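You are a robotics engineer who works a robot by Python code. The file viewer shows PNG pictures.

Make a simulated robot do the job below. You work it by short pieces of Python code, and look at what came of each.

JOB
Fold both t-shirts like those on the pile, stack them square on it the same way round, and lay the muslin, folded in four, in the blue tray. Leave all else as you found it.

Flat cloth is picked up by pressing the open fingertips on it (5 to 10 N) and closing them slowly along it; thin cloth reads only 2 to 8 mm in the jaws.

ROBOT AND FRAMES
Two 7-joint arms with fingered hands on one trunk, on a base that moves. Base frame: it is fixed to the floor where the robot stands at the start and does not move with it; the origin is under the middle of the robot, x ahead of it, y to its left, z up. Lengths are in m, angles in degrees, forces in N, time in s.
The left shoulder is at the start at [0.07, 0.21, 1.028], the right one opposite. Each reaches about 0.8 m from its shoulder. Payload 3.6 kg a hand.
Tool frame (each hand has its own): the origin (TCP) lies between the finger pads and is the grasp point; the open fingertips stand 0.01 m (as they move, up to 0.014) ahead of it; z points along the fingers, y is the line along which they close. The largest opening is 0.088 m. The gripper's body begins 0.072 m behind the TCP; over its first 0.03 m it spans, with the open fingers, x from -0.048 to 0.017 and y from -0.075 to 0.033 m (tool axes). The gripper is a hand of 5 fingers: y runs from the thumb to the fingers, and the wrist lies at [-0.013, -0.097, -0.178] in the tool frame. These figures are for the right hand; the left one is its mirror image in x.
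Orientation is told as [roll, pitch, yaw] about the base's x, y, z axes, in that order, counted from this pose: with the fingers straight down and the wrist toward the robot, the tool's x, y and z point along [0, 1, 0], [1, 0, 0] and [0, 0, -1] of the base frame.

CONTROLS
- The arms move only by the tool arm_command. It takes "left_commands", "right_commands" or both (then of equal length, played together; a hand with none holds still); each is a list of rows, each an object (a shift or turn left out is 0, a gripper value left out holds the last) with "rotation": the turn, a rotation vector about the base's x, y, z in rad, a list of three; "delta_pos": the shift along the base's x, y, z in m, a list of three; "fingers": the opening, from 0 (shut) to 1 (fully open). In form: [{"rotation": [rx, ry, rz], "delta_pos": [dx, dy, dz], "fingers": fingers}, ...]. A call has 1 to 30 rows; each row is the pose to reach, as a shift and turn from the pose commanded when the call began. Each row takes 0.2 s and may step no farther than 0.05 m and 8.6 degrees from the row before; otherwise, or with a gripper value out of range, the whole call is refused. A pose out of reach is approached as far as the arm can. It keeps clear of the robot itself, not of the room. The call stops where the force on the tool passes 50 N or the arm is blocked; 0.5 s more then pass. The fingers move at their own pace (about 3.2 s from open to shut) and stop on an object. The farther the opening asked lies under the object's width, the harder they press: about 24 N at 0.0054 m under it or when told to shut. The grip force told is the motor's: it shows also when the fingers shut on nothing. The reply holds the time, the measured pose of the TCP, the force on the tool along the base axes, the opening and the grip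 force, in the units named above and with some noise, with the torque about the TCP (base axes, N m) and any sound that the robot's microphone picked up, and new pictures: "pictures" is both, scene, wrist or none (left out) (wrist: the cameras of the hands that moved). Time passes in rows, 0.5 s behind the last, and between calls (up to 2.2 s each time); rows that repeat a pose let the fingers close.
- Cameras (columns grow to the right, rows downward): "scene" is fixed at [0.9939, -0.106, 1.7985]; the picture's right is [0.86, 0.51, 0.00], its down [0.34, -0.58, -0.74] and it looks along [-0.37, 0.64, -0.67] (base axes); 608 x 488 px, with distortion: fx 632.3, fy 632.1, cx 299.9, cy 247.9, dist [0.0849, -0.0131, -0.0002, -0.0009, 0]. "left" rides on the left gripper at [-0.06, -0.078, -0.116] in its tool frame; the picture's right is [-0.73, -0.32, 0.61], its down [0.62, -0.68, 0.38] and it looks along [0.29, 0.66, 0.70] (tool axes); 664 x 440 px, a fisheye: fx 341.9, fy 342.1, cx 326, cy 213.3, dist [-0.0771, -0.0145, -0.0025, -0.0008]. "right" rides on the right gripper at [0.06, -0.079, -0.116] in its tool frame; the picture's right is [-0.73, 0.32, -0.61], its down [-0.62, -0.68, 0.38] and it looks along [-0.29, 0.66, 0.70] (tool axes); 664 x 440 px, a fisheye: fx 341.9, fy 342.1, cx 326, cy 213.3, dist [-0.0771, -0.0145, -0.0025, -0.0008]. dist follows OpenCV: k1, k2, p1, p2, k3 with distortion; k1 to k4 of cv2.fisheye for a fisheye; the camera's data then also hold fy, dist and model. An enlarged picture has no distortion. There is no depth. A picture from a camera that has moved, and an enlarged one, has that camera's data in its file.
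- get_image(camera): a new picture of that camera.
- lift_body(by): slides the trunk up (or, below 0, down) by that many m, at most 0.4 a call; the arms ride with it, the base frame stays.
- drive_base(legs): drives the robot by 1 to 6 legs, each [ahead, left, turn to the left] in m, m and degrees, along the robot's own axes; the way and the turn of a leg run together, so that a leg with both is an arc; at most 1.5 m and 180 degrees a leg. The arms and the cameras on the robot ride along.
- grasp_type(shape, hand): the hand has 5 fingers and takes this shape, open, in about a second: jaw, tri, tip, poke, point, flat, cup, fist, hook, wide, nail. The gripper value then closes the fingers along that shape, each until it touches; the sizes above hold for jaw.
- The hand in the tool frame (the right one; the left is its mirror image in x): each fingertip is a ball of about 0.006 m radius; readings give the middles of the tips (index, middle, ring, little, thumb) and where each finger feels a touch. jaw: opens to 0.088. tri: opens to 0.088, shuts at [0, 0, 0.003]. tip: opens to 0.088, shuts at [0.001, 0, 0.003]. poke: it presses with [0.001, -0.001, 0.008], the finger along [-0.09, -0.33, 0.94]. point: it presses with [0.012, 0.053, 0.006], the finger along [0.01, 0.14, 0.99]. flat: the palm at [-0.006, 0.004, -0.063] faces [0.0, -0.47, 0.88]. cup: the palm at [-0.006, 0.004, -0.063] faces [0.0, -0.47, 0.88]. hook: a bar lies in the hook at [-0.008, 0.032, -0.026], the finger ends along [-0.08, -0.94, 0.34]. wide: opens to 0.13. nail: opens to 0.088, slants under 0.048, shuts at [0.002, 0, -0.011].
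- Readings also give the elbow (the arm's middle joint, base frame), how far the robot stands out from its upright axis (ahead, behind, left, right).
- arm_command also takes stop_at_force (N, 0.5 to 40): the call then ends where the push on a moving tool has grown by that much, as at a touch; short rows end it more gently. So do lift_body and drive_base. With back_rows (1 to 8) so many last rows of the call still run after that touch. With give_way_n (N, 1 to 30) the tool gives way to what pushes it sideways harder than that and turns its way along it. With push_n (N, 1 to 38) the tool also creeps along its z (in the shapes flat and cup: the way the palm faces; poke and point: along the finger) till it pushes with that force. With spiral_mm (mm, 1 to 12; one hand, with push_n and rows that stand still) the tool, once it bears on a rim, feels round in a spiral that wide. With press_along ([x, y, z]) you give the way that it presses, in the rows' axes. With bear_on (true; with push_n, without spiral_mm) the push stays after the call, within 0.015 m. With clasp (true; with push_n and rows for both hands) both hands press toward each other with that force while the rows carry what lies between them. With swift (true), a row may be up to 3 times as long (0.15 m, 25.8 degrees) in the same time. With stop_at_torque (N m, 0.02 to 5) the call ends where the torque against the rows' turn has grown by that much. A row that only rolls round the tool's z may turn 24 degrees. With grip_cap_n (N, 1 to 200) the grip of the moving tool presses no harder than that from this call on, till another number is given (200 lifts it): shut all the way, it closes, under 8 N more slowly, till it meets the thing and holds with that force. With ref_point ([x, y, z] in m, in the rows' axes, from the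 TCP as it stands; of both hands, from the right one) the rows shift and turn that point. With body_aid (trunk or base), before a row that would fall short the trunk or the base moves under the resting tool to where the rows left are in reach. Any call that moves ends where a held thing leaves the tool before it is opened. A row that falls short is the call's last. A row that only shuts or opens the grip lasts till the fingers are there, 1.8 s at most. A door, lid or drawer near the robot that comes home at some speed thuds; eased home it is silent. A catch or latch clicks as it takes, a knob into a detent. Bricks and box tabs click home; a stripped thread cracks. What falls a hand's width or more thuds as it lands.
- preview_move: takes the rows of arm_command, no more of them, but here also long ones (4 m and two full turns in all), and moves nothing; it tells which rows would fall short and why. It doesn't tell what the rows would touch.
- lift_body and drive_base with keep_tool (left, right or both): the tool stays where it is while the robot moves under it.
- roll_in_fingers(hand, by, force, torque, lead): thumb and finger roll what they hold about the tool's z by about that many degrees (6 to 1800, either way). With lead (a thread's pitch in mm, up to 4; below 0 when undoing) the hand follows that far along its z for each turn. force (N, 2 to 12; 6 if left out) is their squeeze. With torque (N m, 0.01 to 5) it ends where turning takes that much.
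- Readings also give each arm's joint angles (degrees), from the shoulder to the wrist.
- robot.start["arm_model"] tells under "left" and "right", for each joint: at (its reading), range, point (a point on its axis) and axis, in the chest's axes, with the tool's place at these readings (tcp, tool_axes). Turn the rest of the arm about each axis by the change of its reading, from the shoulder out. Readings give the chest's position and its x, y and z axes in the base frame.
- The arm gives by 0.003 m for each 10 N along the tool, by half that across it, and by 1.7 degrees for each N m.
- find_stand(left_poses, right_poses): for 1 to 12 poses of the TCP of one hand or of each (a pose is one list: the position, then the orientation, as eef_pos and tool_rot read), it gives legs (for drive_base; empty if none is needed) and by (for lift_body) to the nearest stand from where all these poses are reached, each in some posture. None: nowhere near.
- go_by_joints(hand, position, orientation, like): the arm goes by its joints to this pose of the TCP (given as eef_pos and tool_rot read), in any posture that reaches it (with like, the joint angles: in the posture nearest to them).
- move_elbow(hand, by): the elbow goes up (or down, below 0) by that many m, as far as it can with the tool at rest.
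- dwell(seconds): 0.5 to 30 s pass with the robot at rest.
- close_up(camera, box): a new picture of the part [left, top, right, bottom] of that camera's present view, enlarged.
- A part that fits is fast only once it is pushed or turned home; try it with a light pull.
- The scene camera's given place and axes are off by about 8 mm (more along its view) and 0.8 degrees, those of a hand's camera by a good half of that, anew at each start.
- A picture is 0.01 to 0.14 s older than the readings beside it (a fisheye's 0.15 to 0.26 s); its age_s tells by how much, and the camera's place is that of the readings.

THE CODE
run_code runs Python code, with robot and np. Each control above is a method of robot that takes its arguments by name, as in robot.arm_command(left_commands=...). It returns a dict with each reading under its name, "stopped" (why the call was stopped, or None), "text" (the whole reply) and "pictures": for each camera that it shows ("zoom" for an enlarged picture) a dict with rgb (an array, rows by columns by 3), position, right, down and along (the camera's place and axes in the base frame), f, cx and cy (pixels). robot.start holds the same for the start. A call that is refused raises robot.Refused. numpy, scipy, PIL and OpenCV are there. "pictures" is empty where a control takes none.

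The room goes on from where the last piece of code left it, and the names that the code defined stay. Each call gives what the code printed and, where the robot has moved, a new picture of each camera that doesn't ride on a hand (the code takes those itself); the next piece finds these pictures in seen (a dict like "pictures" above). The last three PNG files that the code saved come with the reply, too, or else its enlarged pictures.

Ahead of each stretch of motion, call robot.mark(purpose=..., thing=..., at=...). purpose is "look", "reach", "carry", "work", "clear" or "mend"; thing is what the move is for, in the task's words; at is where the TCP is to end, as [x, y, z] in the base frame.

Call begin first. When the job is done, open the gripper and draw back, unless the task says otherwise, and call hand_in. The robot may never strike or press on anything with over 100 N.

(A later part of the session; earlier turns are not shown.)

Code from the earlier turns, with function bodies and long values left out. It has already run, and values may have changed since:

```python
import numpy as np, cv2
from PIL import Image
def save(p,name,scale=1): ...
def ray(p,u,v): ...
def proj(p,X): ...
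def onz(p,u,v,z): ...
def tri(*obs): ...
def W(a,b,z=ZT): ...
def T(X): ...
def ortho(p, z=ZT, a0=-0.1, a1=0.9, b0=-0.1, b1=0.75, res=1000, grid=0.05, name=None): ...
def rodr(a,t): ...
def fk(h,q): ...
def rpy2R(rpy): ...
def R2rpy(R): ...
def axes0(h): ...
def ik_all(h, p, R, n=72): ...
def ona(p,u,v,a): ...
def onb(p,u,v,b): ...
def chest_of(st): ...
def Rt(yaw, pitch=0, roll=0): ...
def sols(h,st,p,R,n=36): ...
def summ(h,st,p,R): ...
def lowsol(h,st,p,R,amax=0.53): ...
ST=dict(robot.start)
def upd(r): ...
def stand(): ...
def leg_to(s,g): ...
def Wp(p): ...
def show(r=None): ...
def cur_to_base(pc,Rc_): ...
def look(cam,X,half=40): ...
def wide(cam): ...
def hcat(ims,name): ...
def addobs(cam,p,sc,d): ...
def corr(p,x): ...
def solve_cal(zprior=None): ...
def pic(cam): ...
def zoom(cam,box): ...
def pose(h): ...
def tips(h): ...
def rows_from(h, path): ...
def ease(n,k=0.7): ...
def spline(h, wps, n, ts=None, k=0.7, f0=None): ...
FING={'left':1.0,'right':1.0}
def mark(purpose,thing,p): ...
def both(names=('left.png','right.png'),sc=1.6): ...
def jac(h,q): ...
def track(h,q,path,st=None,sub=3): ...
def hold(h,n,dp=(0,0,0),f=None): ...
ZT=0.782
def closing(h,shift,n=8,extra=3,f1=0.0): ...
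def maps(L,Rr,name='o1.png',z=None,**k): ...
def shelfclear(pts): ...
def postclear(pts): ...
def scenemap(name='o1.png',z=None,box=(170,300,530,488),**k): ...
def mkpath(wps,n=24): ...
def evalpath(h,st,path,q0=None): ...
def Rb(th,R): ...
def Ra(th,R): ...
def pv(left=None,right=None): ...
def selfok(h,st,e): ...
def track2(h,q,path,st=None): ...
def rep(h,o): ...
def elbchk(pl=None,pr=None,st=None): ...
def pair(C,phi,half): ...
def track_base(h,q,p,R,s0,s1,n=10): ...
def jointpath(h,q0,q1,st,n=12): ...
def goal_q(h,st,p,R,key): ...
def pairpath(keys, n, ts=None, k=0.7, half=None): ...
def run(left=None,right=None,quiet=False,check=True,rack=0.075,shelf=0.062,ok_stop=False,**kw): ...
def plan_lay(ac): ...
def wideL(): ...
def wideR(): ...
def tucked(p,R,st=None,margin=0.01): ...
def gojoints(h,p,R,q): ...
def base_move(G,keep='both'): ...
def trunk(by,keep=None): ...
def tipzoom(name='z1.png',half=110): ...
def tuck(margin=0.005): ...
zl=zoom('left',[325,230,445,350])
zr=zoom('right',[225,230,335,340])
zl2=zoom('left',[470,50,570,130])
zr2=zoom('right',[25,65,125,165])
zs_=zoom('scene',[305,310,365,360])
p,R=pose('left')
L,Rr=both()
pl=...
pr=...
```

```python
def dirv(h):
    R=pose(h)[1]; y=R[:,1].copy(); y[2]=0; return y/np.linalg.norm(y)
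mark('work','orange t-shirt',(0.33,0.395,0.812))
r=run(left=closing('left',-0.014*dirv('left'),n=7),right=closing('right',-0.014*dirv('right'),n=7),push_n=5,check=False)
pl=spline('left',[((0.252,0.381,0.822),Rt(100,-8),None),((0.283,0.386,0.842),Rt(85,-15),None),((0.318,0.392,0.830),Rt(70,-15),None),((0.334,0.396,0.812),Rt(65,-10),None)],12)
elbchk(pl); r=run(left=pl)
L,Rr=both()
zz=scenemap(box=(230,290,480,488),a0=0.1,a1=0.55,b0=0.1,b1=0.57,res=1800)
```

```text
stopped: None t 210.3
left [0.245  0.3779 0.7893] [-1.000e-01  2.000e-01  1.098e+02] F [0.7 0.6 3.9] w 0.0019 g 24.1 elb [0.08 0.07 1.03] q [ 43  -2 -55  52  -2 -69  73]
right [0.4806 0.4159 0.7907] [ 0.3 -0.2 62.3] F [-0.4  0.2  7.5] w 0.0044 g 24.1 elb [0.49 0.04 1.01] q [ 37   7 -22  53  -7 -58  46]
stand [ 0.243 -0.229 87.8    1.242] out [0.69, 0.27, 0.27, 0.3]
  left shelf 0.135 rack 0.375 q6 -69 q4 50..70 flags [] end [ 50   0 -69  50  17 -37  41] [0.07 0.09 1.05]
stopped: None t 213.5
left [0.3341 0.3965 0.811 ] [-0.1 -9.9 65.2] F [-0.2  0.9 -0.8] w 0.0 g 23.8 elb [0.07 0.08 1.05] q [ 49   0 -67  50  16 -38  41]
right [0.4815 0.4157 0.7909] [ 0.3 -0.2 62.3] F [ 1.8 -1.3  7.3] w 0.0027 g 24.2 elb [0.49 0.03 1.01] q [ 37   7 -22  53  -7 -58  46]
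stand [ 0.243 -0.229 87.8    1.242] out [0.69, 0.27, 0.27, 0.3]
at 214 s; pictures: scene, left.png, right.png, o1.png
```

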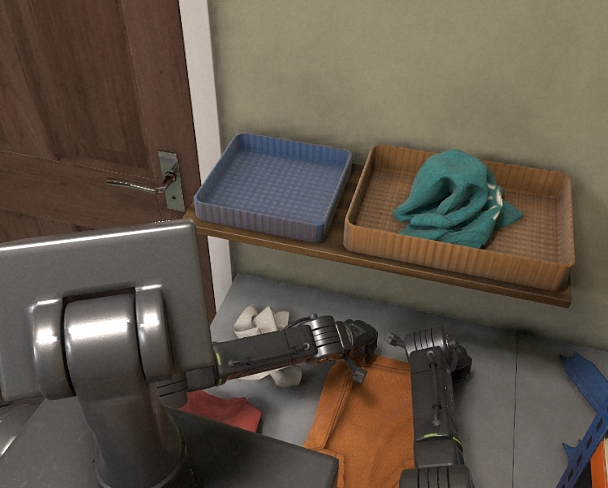

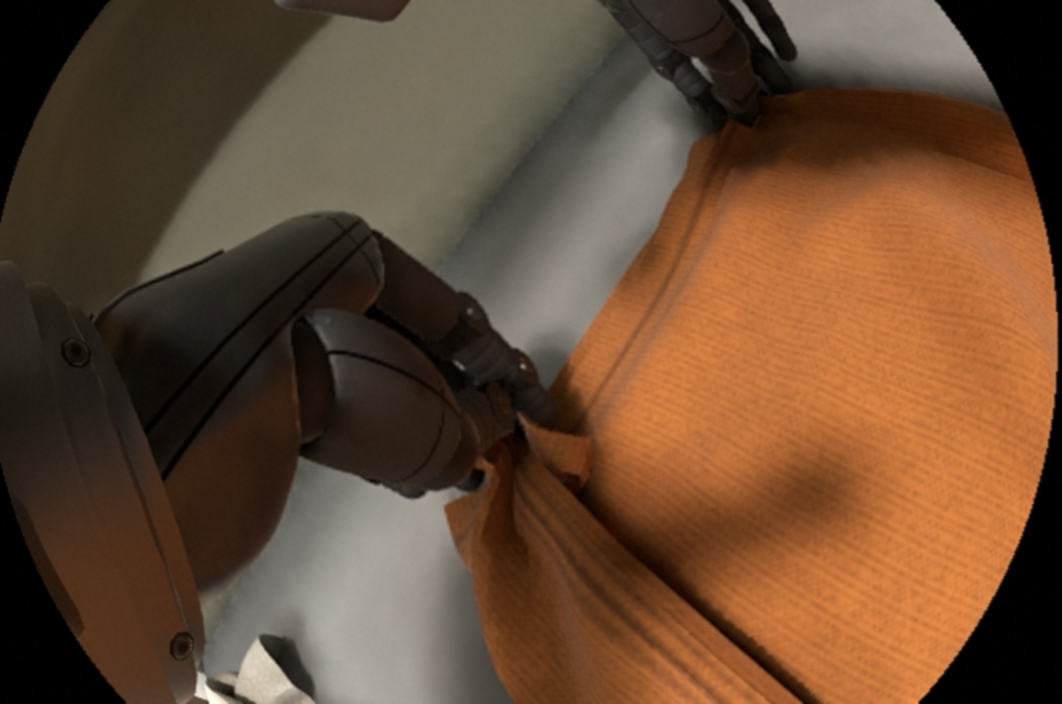

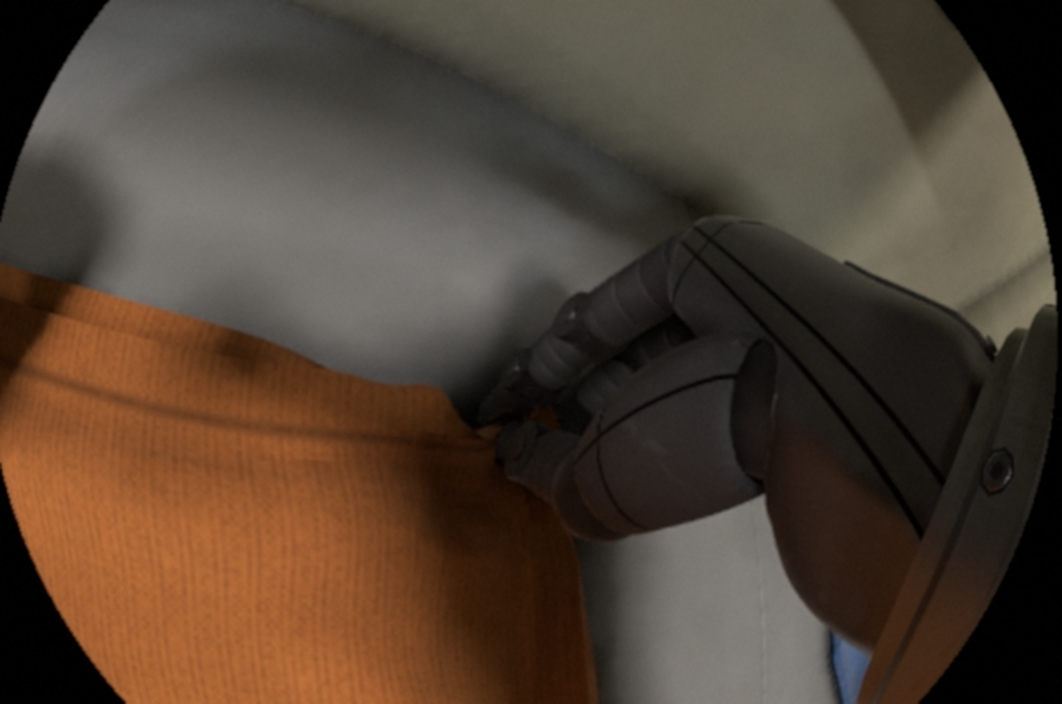

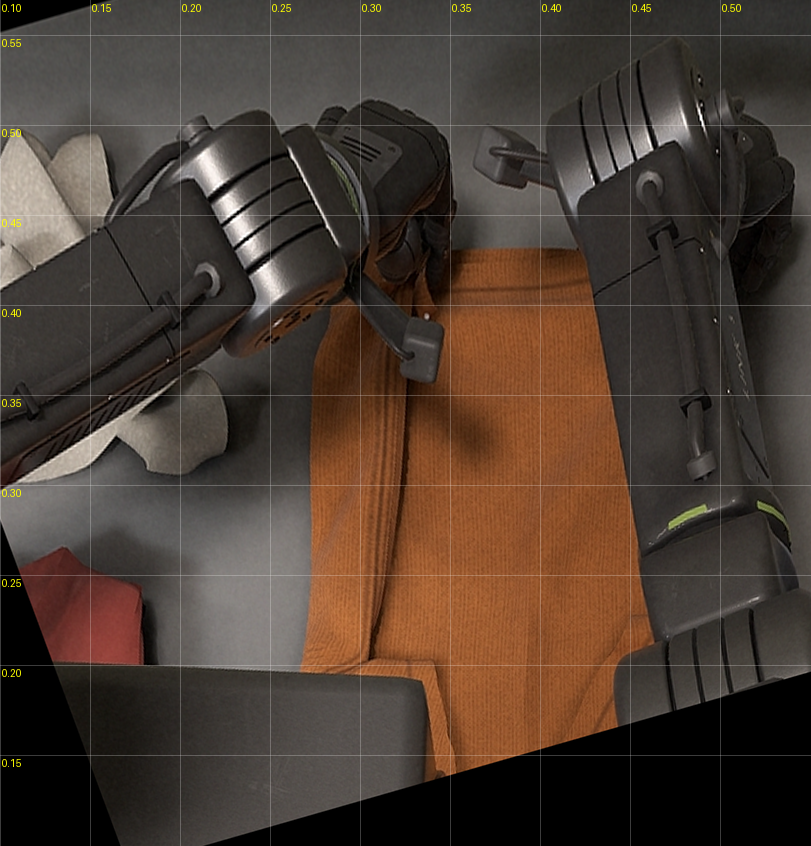

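```python
mark('work','orange t-shirt',(0.395,0.415,0.812))
pl=spline('left',[((0.344,0.400,0.806),Rt(65,-4),0.05),((0.356,0.420,0.805),Rt(65,0),0.28),((0.362,0.432,0.806),Rt(65,0),0.28),((0.335,0.405,0.855),Rt(68,-12),0.28)],13,ts=[0.2,0.5,0.68,1],k=0.3)
r=run(left=pl,quiet=True)
pl=spline('left',[((0.28,0.27,0.87),Rt(72,-15),0.35),((0.275,0.11,0.86),Rt(75,-12),0.38)],15)
pr=spline('right',[((0.474,0.416,0.822),Rt(68,-6),None),((0.445,0.415,0.845),Rt(85,-12),None),((0.41,0.412,0.832),Rt(105,-12),None),((0.392,0.410,0.812),Rt(115,-8),None)],15)
elbchk(pl,pr); r=run(left=pl,right=pr)
L,Rr=both()
zz=scenemap(box=(230,290,480,488),a0=0.1,a1=0.55,b0=0.1,b1=0.57,res=1800)
```

```text
PREVIEW: left hand would fall short: row 6, 7, 8, 9, 10 (row 6: the arm is stretched; short by 0.009 m and 1.0 degrees; another posture of the arm reaches the last pose; with body_aid the robot looks for a place from which the rows are in reach)
left fingertips at the last pose, as now bent (base frame): [[0.718, 0.634, 0.854], [0.703, 0.638, 0.854], [0.69, 0.634, 0.854], [0.677, 0.635, 0.865], [0.713, 0.64, 0.862]]
Traceback (most recent call last):
  File "code82", line 4, in <module>
    r=run(left=pl,quiet=True)
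  File "code62", line 18, in run
    print('PREVIEW:',t[:600]); raise RuntimeError('preview')
                               ^^^^^^^^^^^^^^^^^^^^^^^^^^^^^
RuntimeError: preview
at 214 s; pictures: scene
```

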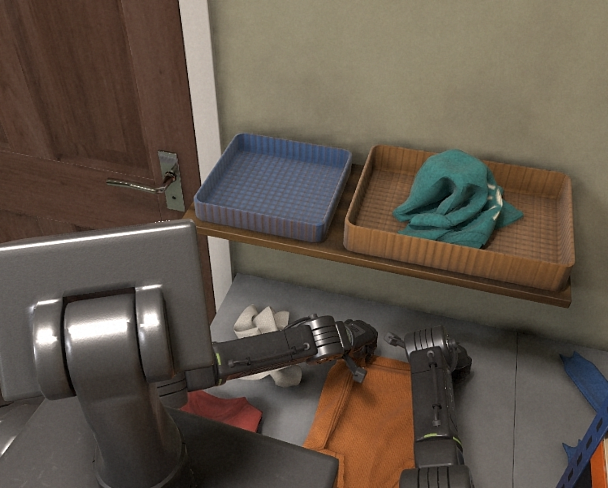

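```python
pl=spline('left',[((0.343,0.400,0.807),Rt(65,-12),0.05),((0.354,0.416,0.808),Rt(65,-16),0.25),((0.358,0.424,0.809),Rt(65,-18),0.25),((0.335,0.400,0.855),Rt(68,-18),0.28)],13,ts=[0.2,0.5,0.68,1],k=0.3)
r=run(left=pl,quiet=True)
pl=spline('left',[((0.28,0.27,0.87),Rt(72,-18),0.35),((0.275,0.11,0.86),Rt(72,-18),0.38)],15)
pr=spline('right',[((0.474,0.416,0.822),Rt(68,-6),None),((0.445,0.415,0.845),Rt(85,-12),None),((0.41,0.412,0.832),Rt(105,-12),None),((0.392,0.410,0.812),Rt(115,-8),None)],15)
elbchk(pl,pr); r=run(left=pl,right=pr)
L,Rr=both()
zz=scenemap(box=(230,290,480,488),a0=0.1,a1=0.55,b0=0.1,b1=0.57,res=1800)
```

```text
left shelf 0.126 rack 0.372 q6 -80 q4 66..125 flags [] end [ 17  27 -79 125 -28 -79  68] [-0.07 -0.06  0.97]
  right shelf 0.109 rack 0.094 q6 -59 q4 55..74 flags [] end [ 38  18 -40  61  40 -41  -7] [0.54 0.03 1.02]
stopped: None t 220.9
left [0.2747 0.1106 0.8608] [ -0.1 -18.   72.2] F [-0.3  1.4 -1.3] w 0.0308 g 0.1 elb [-0.07 -0.05  0.97] q [ 20  26 -81 125 -28 -81  70]
right [0.3922 0.4098 0.8092] [ -0.2  -7.8 114.8] F [ 1.3 -0.7  0. ] w 0.0005 g 23.9 elb [0.54 0.03 1.02] q [ 38  19 -41  62  41 -40  -6]
stand [ 0.243 -0.229 87.8    1.242] out [0.69, 0.27, 0.38, 0.37]
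at 221 s; pictures: scene, left.png, right.png, o1.png
```

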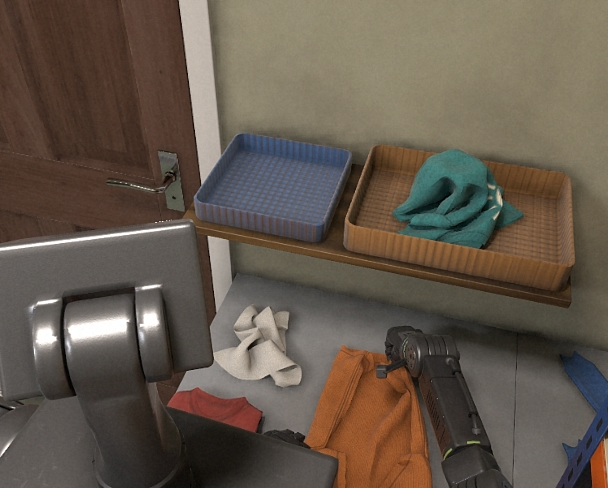

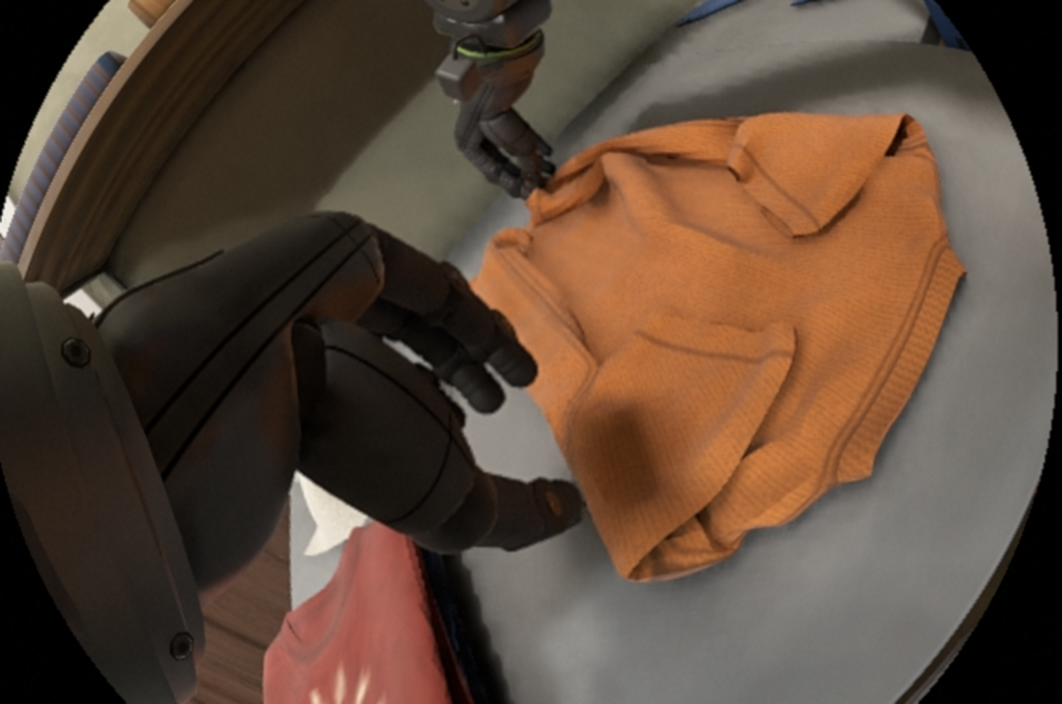

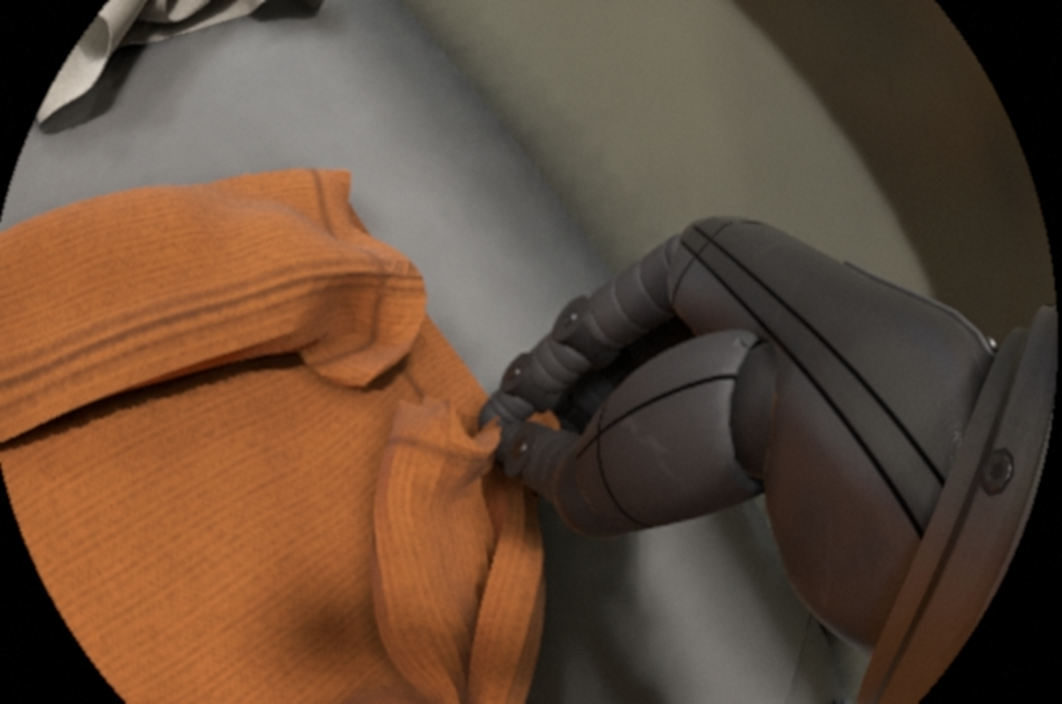

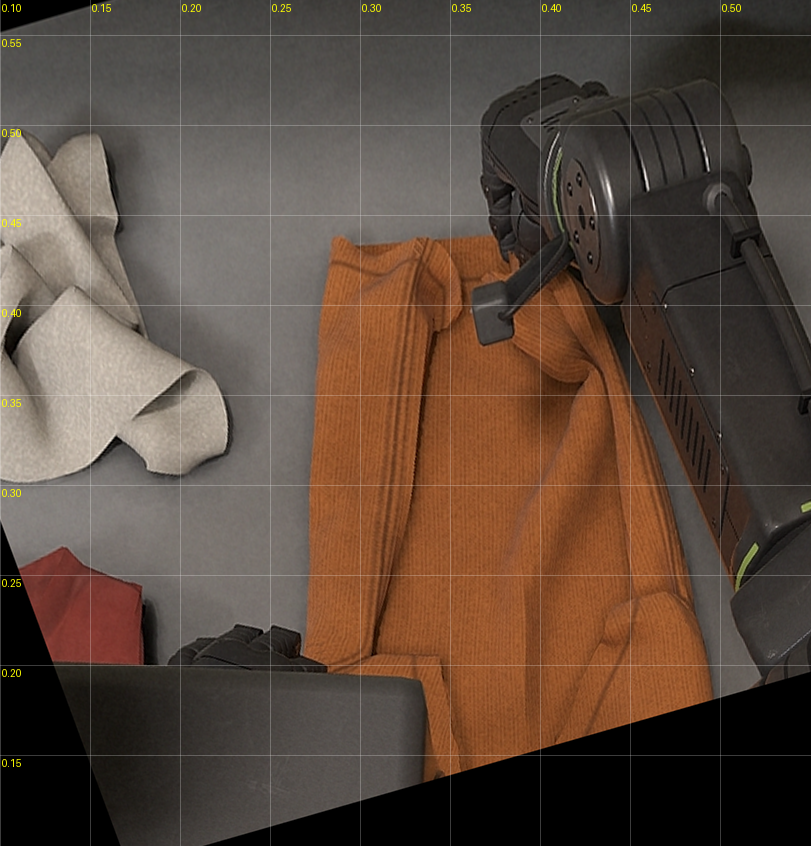

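```python
mark('mend','orange t-shirt',(0.475,0.42,0.84))
tuck()
r=run(right=spline('right',[((0.42,0.414,0.84),Rt(100,-12),None),((0.482,0.420,0.835),Rt(75,-12),None)],8),quiet=True)
r=trunk(0.055,keep='both'); show(r)
L,Rr=both()
k=dict(a0=0.2,a1=0.55,b0=0.0,b1=0.27,res=2600,z=ZT+0.009)
zl=zoom('left',[330,50,630,380]); ortho(L,name='o1.png',**k)
```

```text
tuck: now [0.545 0.03  1.023] lowest [0.456 0.014 0.993] innermost [0.393 0.022 1.008]
stopped: None t 221.9
left [0.2743 0.1103 0.8602] [ -0.2 -18.   72.2] F [-0.6  1.7 -1.1] w 0.0308 g 0.0 elb [-0.07 -0.05  0.97] q [ 20  26 -81 125 -28 -81  70]
right [0.3917 0.4098 0.8087] [ -0.2  -7.8 114.8] F [ 0.4 -0.7  0.2] w 0.0005 g 23.8 elb [0.5  0.02 1.  ] q [ 33  10 -22  61  32 -47 -19]
stand [ 0.243 -0.229 87.8    1.242] out [0.69, 0.27, 0.38, 0.32]
stopped: None t 225.7
left [0.2747 0.1104 0.8599] [ -0.2 -18.   72.2] F [-0.3  1.6 -0.7] w 0.0308 g 0.0 elb [-0.07 -0.06  1.02] q [ 18  26 -83 115 -32 -73  77]
right [0.4821 0.4204 0.835 ] [  0.2 -11.8  75.2] F [ 0.5 -0.4 -0.6] w 0.0005 g 23.7 elb [0.5  0.   1.05] q [ 30  10 -21  59 -10 -42  39]
stand [ 0.243 -0.229 87.8    1.296] out [0.69, 0.27, 0.38, 0.32]
at 226 s; pictures: scene, left.png, right.png, o1.png
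```

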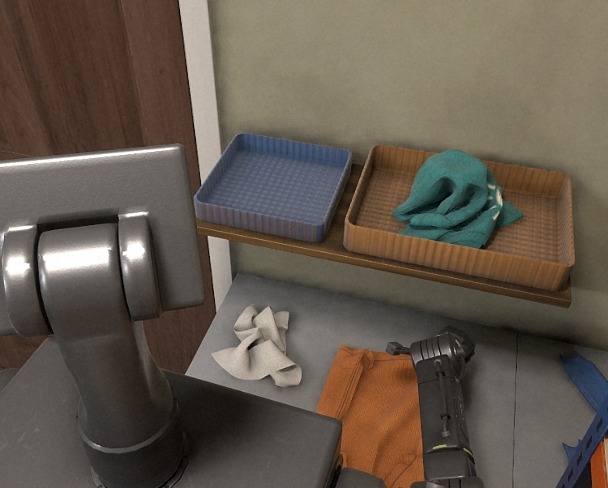

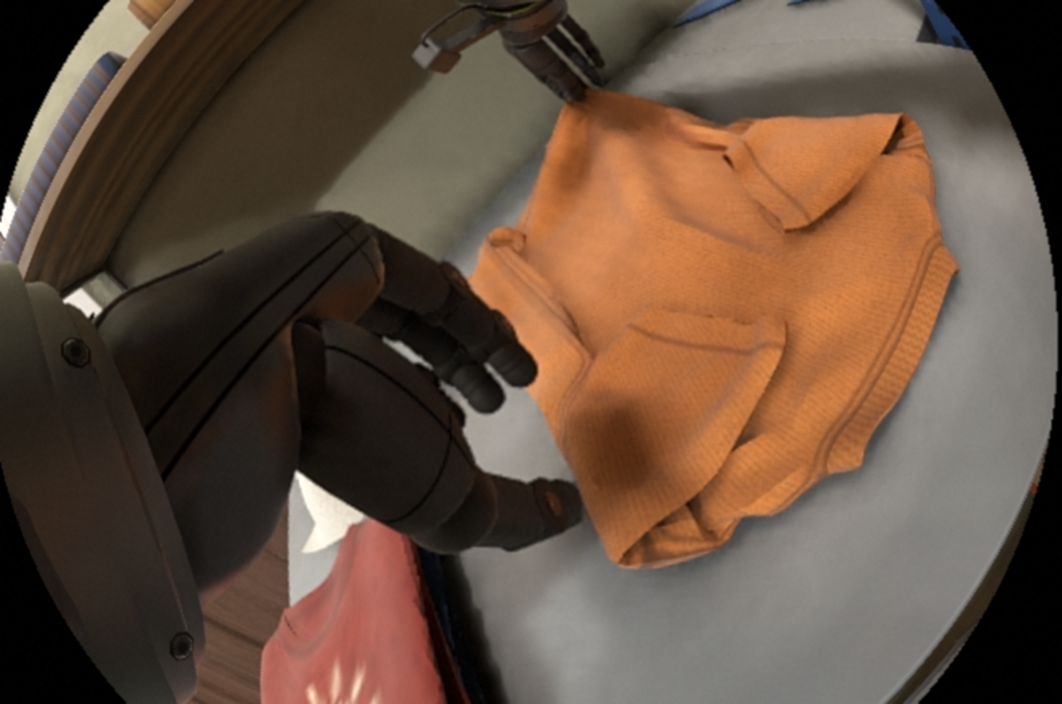

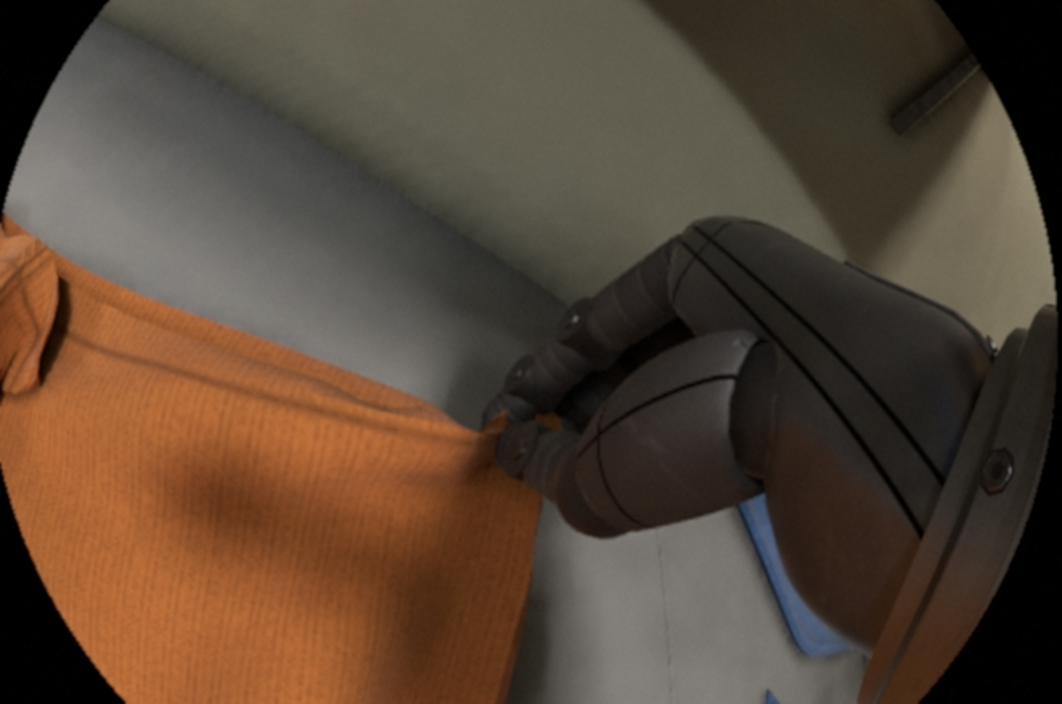

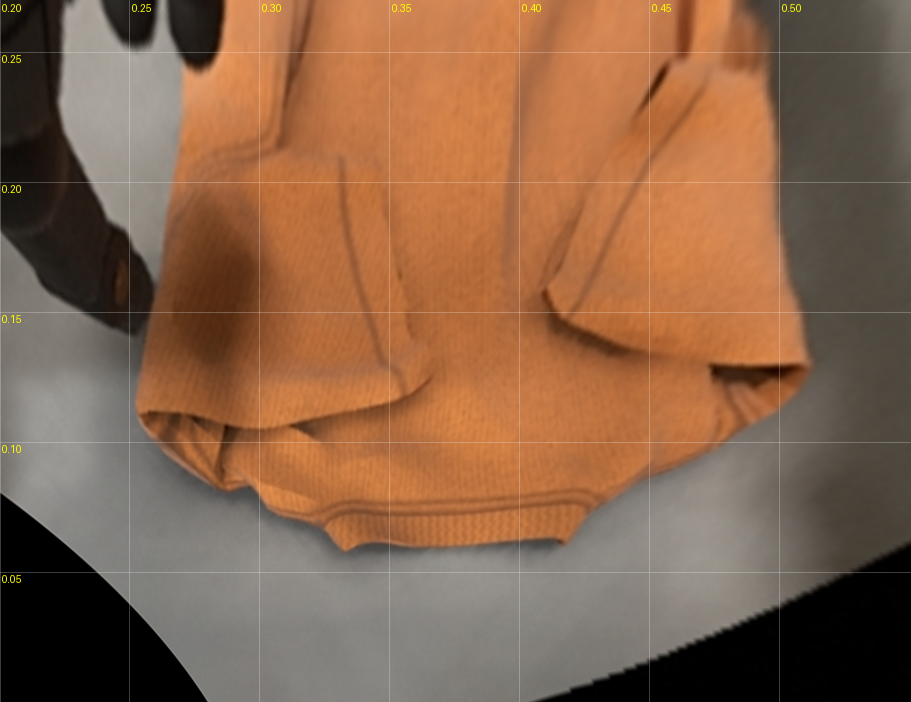

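```python
mark('work','orange t-shirt sleeve',(0.343,0.120,0.799))
pl=spline('left',[((0.335,0.118,0.83),Rt(80,-8),0.33),((0.343,0.121,0.7985),Rt(82,-5),0.33)],8)
r=run(left=pl,quiet=True); print(np.round(tips('left'),4),ST['left_force'])
r=run(left=closing('left',0.012*dirv('left')+np.array([0,0,-0.001]),n=7),check=False)
r=run(left=spline('left',[((0.352,0.130,0.825),Rt(82,-10),None)],4))
L=pic('left'); save(L,'left.png',1.6); zl=zoom('left',[235,170,435,370]); save(zl,'z1.png')
```

```text
[[0.3511 0.14   0.7973]
 [0.3365 0.1429 0.7978]
 [0.3225 0.1444 0.7994]
 [0.3107 0.1476 0.8112]
 [0.34   0.0995 0.7942]] [0.0, 0.5, 0.1]
stopped: None t 231.0
left [0.3448 0.1328 0.7983] [ 0.2 -5.  82. ] F [-0.1 -0.2 -0.1] w 0.0007 g 23.9 elb [ 0.05 -0.09  1.  ] q [ 10   3 -67  89 -28 -71  67]
right [0.4822 0.4199 0.835 ] [  0.2 -11.8  75.2] F [ 0.2 -0.4 -0.5] w 0.0005 g 24.2 elb [0.5  0.   1.05] q [ 30  10 -21  59 -10 -42  39]
stand [ 0.243 -0.229 87.8    1.296] out [0.69, 0.27, 0.27, 0.32]
stopped: None t 232.6
left [0.3513 0.1293 0.8247] [-0.2 -9.8 82.2] F [-0.4  1.1 -1.1] w 0.0003 g 23.9 elb [ 0.05 -0.1   0.99] q [  8   3 -68  93 -34 -73  68]
right [0.4822 0.4199 0.835 ] [  0.2 -11.8  75.2] F [ 0.2 -0.5 -0.5] w 0.0005 g 24.1 elb [0.5  0.   1.05] q [ 30  10 -21  59 -10 -42  39]
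stand [ 0.243 -0.229 87.8    1.296] out [0.69, 0.27, 0.27, 0.32]
at 233 s; pictures: scene, left.png, z1.png
```

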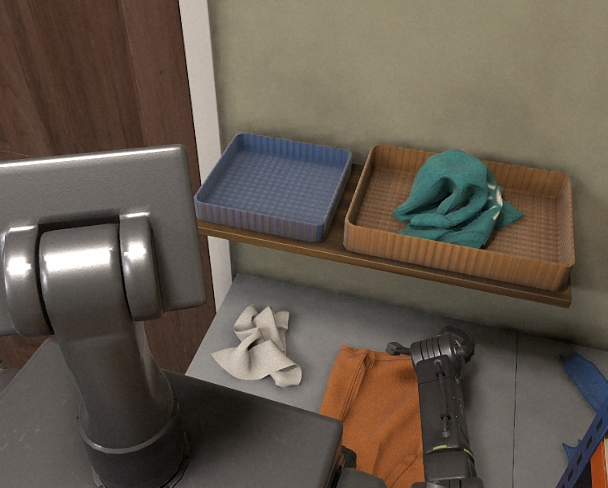

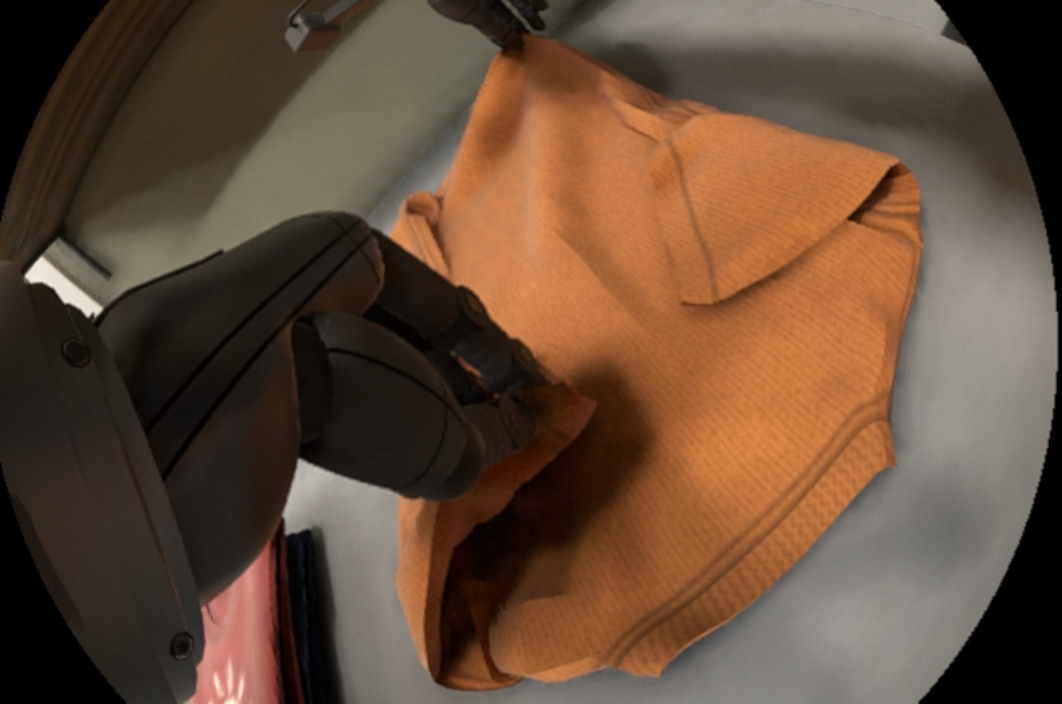

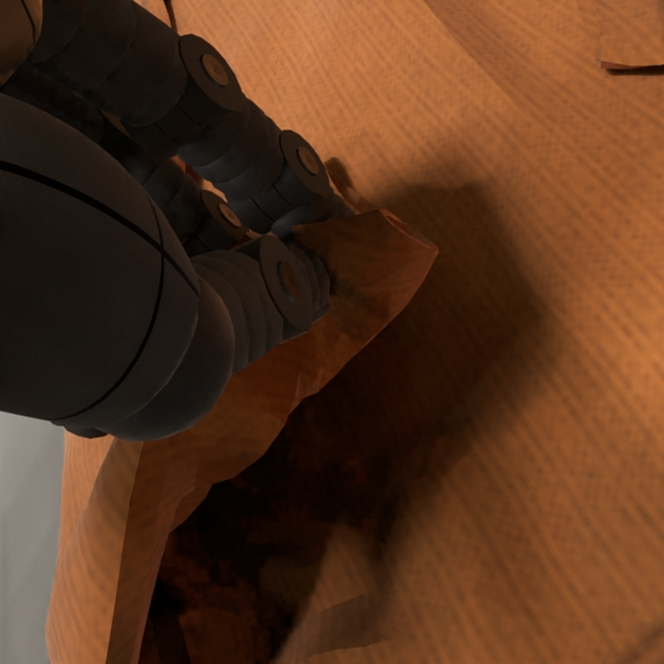

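```python
L,Rr=both()
maps(L,Rr,'o1.png',a0=0.15,a1=0.65,b0=-0.02,b1=0.52,res=1400)
print(stand(),pose('left')[0],pose('right')[0],FING)
print(ST['text'] if 'text' in ST else ST.keys())
```

```text
(np.float64(0.2431), np.float64(-0.229), 87.8, 1.2963) [0.3513 0.1293 0.8247] [0.4822 0.4199 0.835 ] {'left': np.float64(0.0), 'right': np.float64(0.0)}
clock: 232.6
left_eef_pos: [0.8022, 0.3687, 0.8247]
left_tool_rot: [-0.2, -9.8, 97.7]
left_force: [-0.7, 0.9, -1.1]
left_wrist_torque: [0.02, -0.08, -0.08]
left_grip_width: 0.0003
left_finger_force: 23.9
left_shape: jaw
left_fingertips: [[-0.006, 0.0091, 0.004], [0.0097, 0.0069, 0.0027], [0.0233, 0.0005, 0.0003], [0.0361, 0.0028, -0.0102], [0.0013, 0.0046, -0.0018]]
left_joint angles: [8.5, 3.0, -68.2, 93.3, -33.7, -73.2, 68.3]
left_elbow: [0.568, 0.07, 0.994]
right_eef_pos: [0.8506, 0.6837, 0.835]
right_tool_rot: [0.2, -11.8, 90.7]
right_force: [0.3, -0.4, -0.5]
right_wrist_torque: [0.07, 0.06, 0.06]
right_grip_width: 0.0005
right_finger_force: 24.1
right_shape: jaw
right_fingertips: [[0.0054, 0.0085, 0.0034], [-0.0089, 0.0075, 0.0035], [-0.0233, -0.0006, -0.0002], [-0.0359, 0.0029, -0.0108], [-0.0014, 0.001, -0.0006]]
right_joint angles: [29.7, 9.9, -21.3, 58.7, -9.7, -41.9, 39.0]
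right_elbow: [0.981, 0.287, 1.046]
left joints allow a turn about the tool's z of: [200.0, -20.0]
trunk travel left (down, up): [-0.833, 0.107]
robot x, y, heading: [0.7937, -0.0055, 103.3]
stands out: [0.69, 0.27, 0.27, 0.32]
chest position: [0.791, -0.005, 1.2963]
chest axes: [[-0.2277, 0.9737, -0.0022], [-0.9737, -0.2277, 0.0006], [0.0001, 0.0023, 1.0]]
stops so far: 2
at 233 s; pictures: left.png, right.png, o1.png
```

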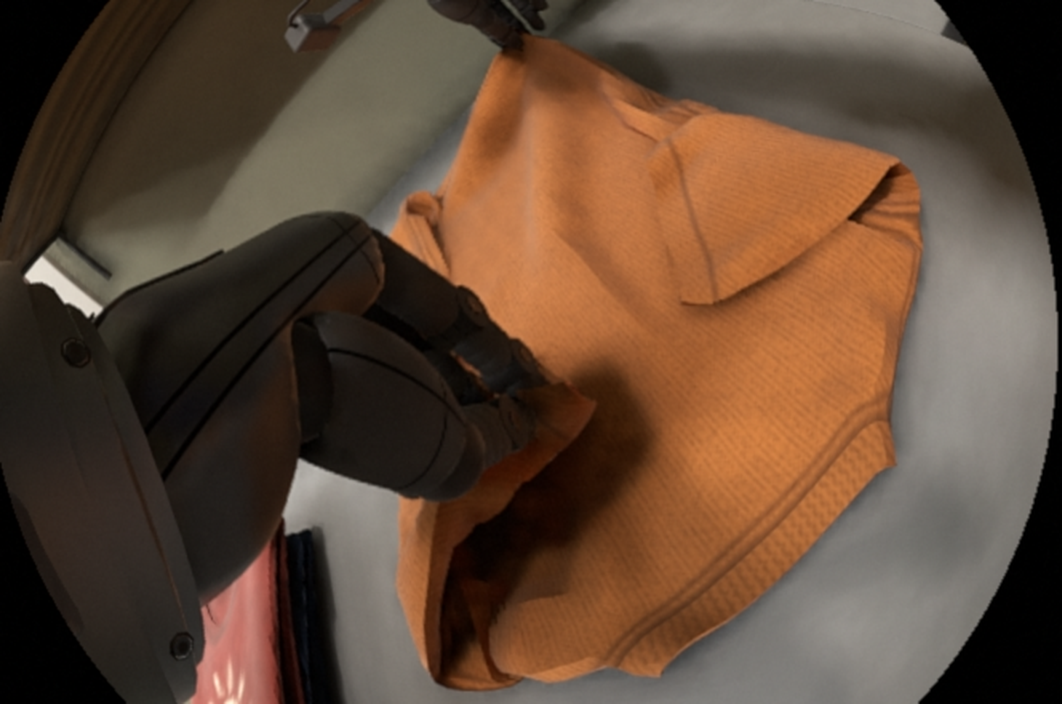

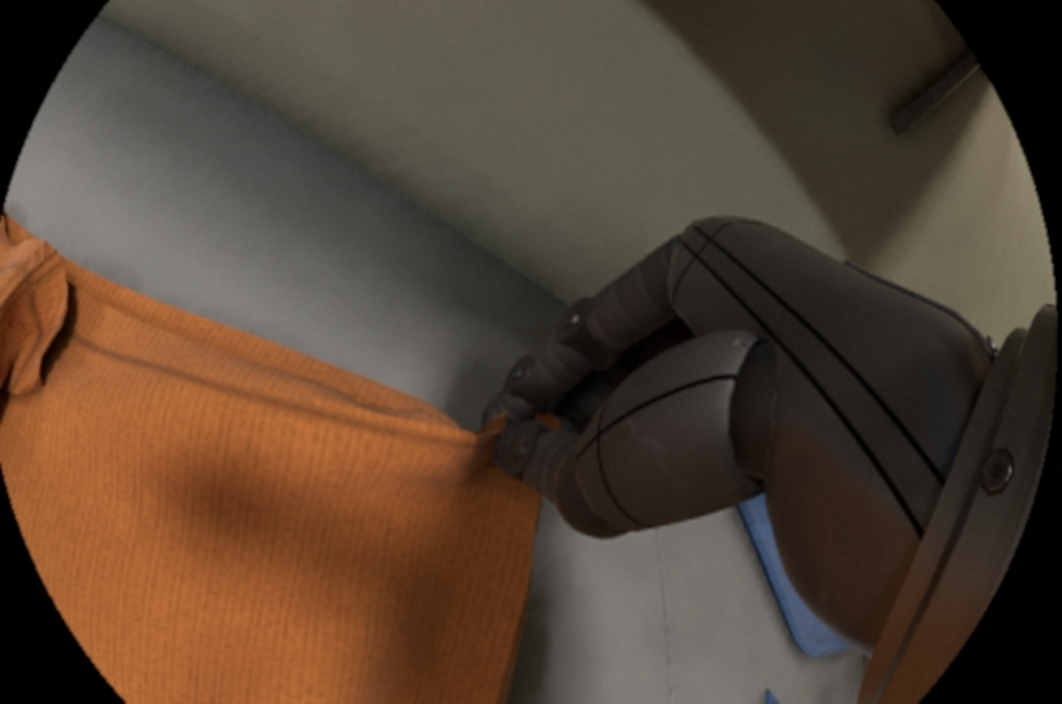

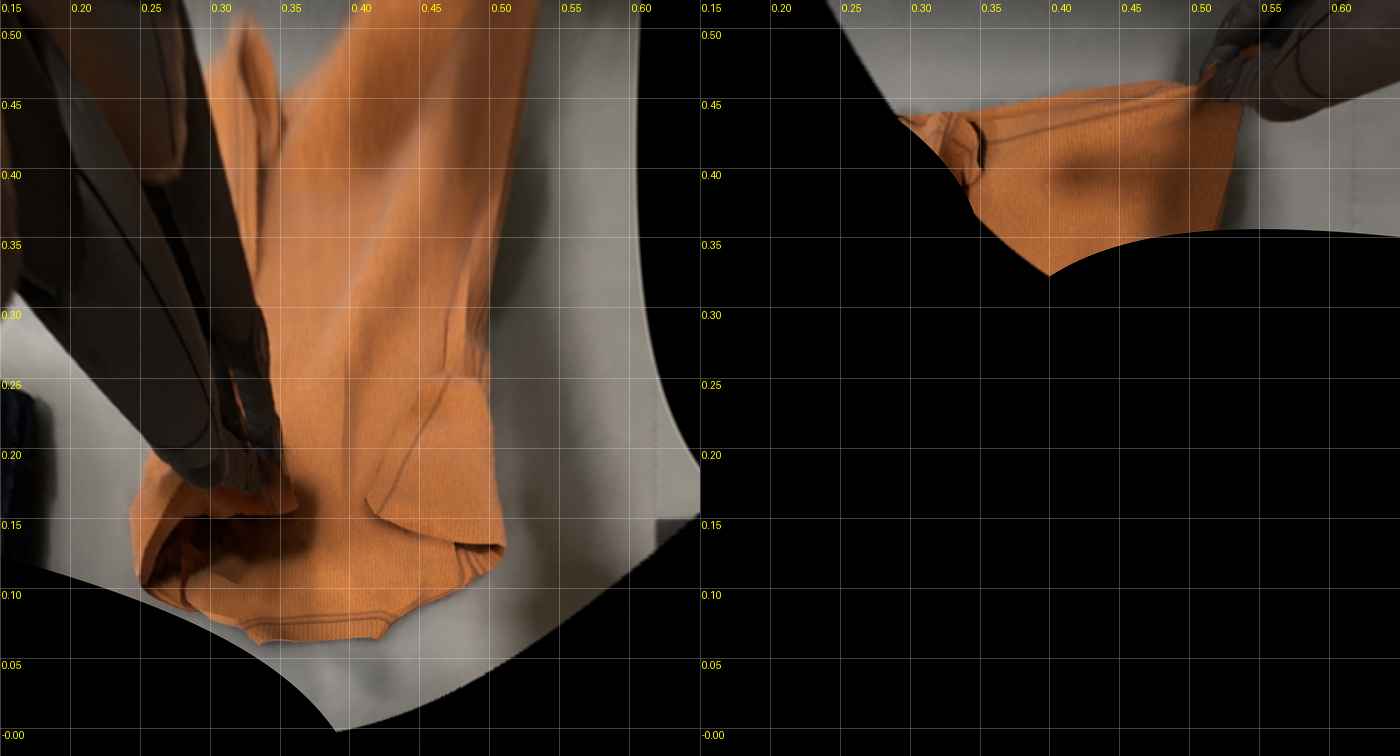

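```python
mark('work','orange t-shirt: fold the left side in',(0.422,0.131,0.815))
pl=spline('left',[((0.39,0.130,0.828),Rt(78,-8),None),((0.422,0.131,0.815),Rt(74,-6),None)],7)
r=run(left=pl)
L,Rr=both()
maps(L,Rr,'o1.png',a0=0.15,a1=0.65,b0=-0.02,b1=0.52,res=1400)
```

```text
stopped: None t 234.5
left [0.4226 0.1319 0.8148] [ 0.  -6.3 73.9] F [-0.1  0.4  0. ] w 0.0002 g 24.1 elb [ 0.09 -0.04  1.02] q [ 22  -5 -80  79 -20 -71  72]
right [0.4826 0.42   0.8347] [  0.2 -11.8  75.1] F [-0.3 -0.6 -0.7] w 0.0005 g 24.4 elb [0.5  0.   1.05] q [ 30  10 -21  58 -10 -42  39]
stand [ 0.243 -0.229 87.8    1.298] out [0.69, 0.27, 0.27, 0.32]
at 235 s; pictures: scene, left.png, right.png, o1.png
```

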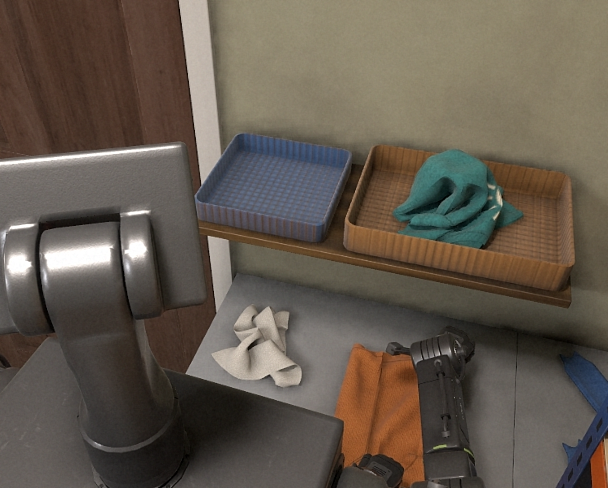

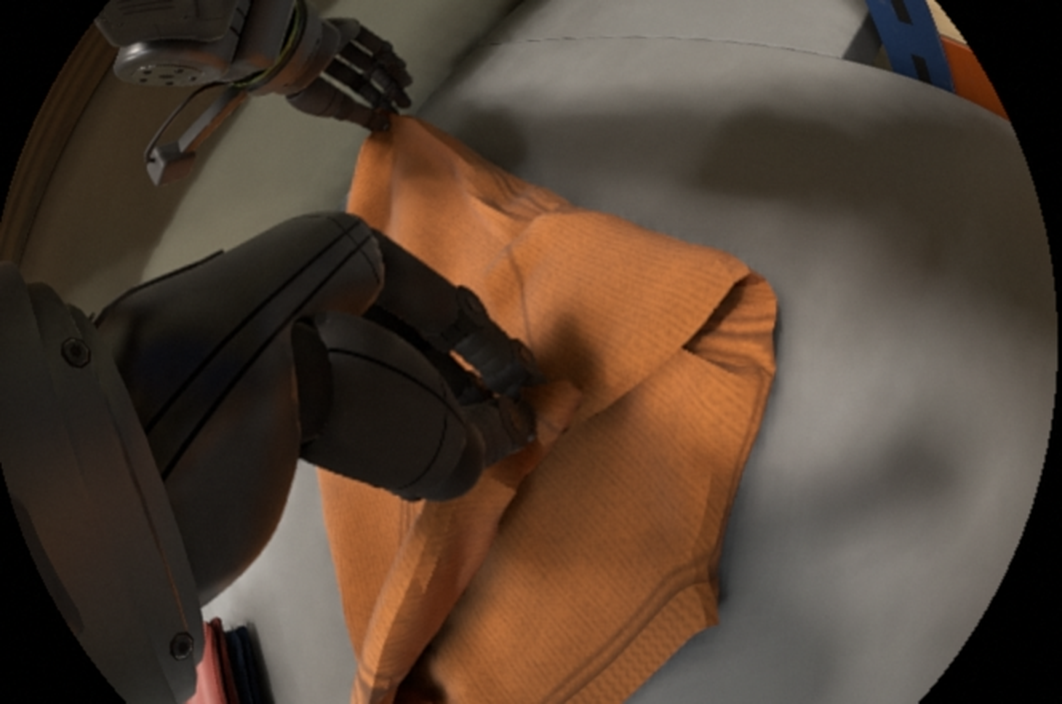

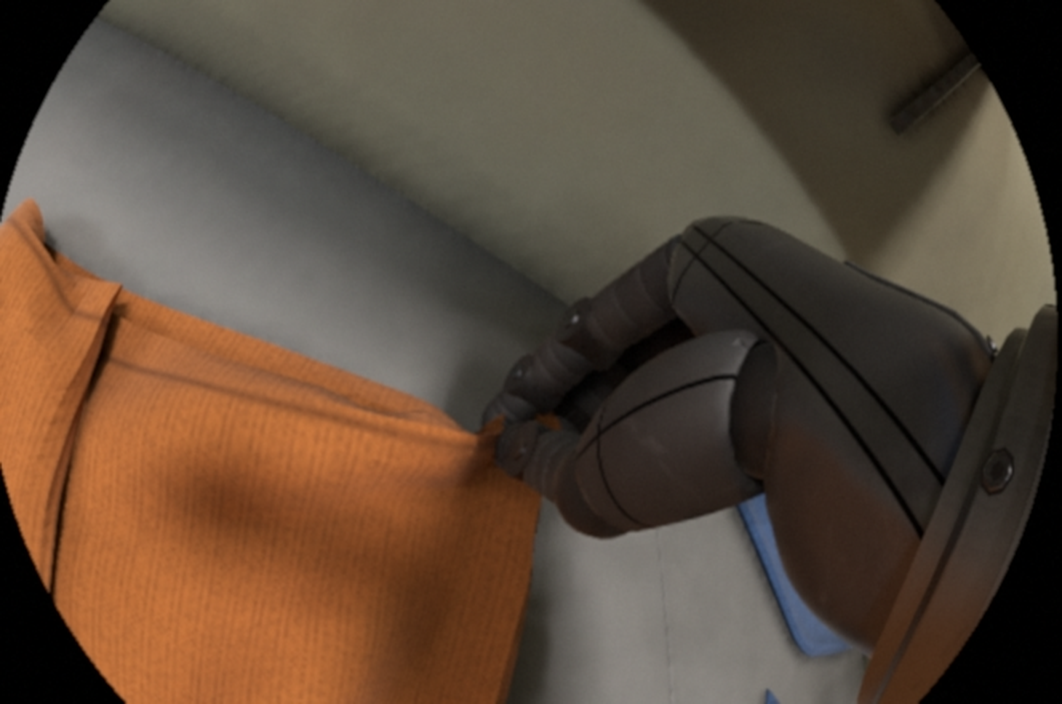

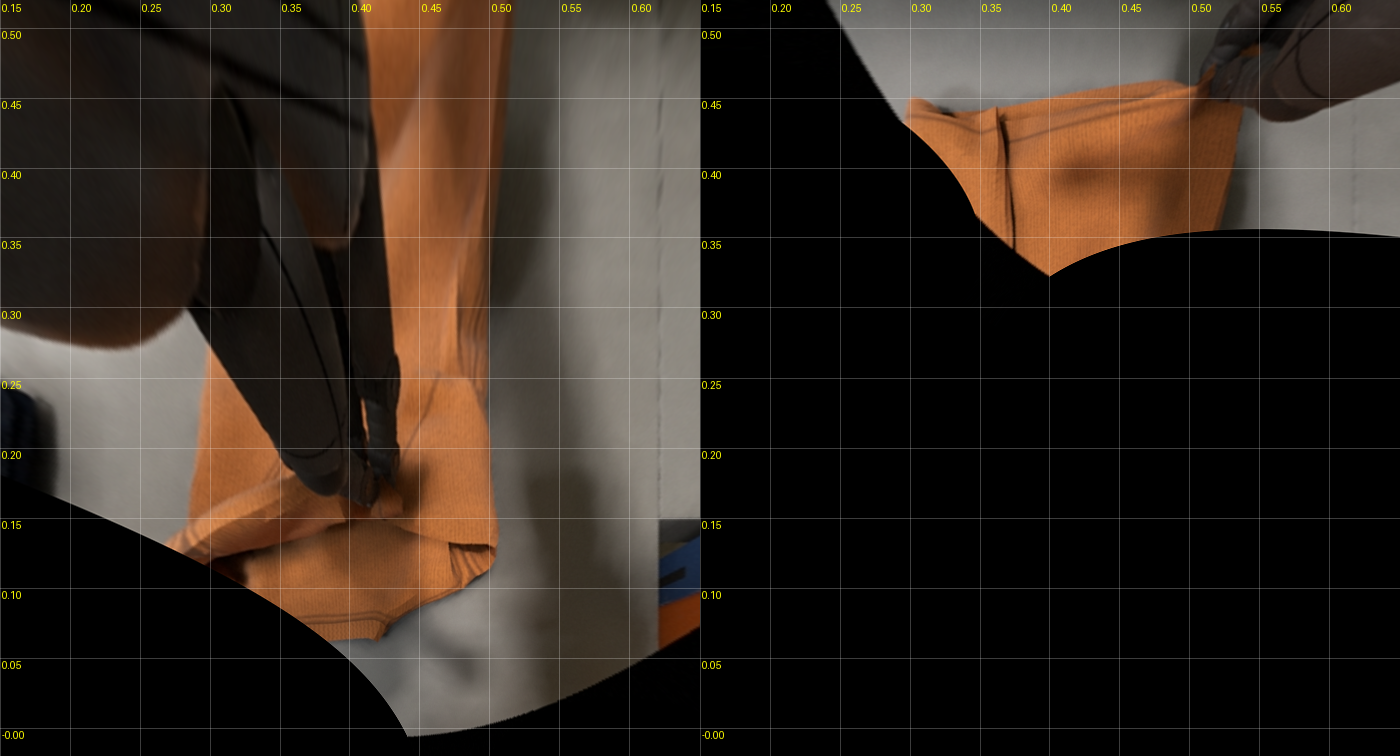

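```python
z1=zoom('left',[60,240,360,440]); save(z1,'z1.png',1.0)
ortho(z1,z=ZT+0.008,a0=0.15,a1=0.55,b0=0.0,b1=0.35,res=2000,name='o1.png')
zs=scenemap('o2.png',box=(300,320,460,488),a0=0.2,a1=0.6,b0=0.15,b1=0.5,res=1800)
```

```text
at 235 s; pictures: z1.png, o1.png, o2.png
```

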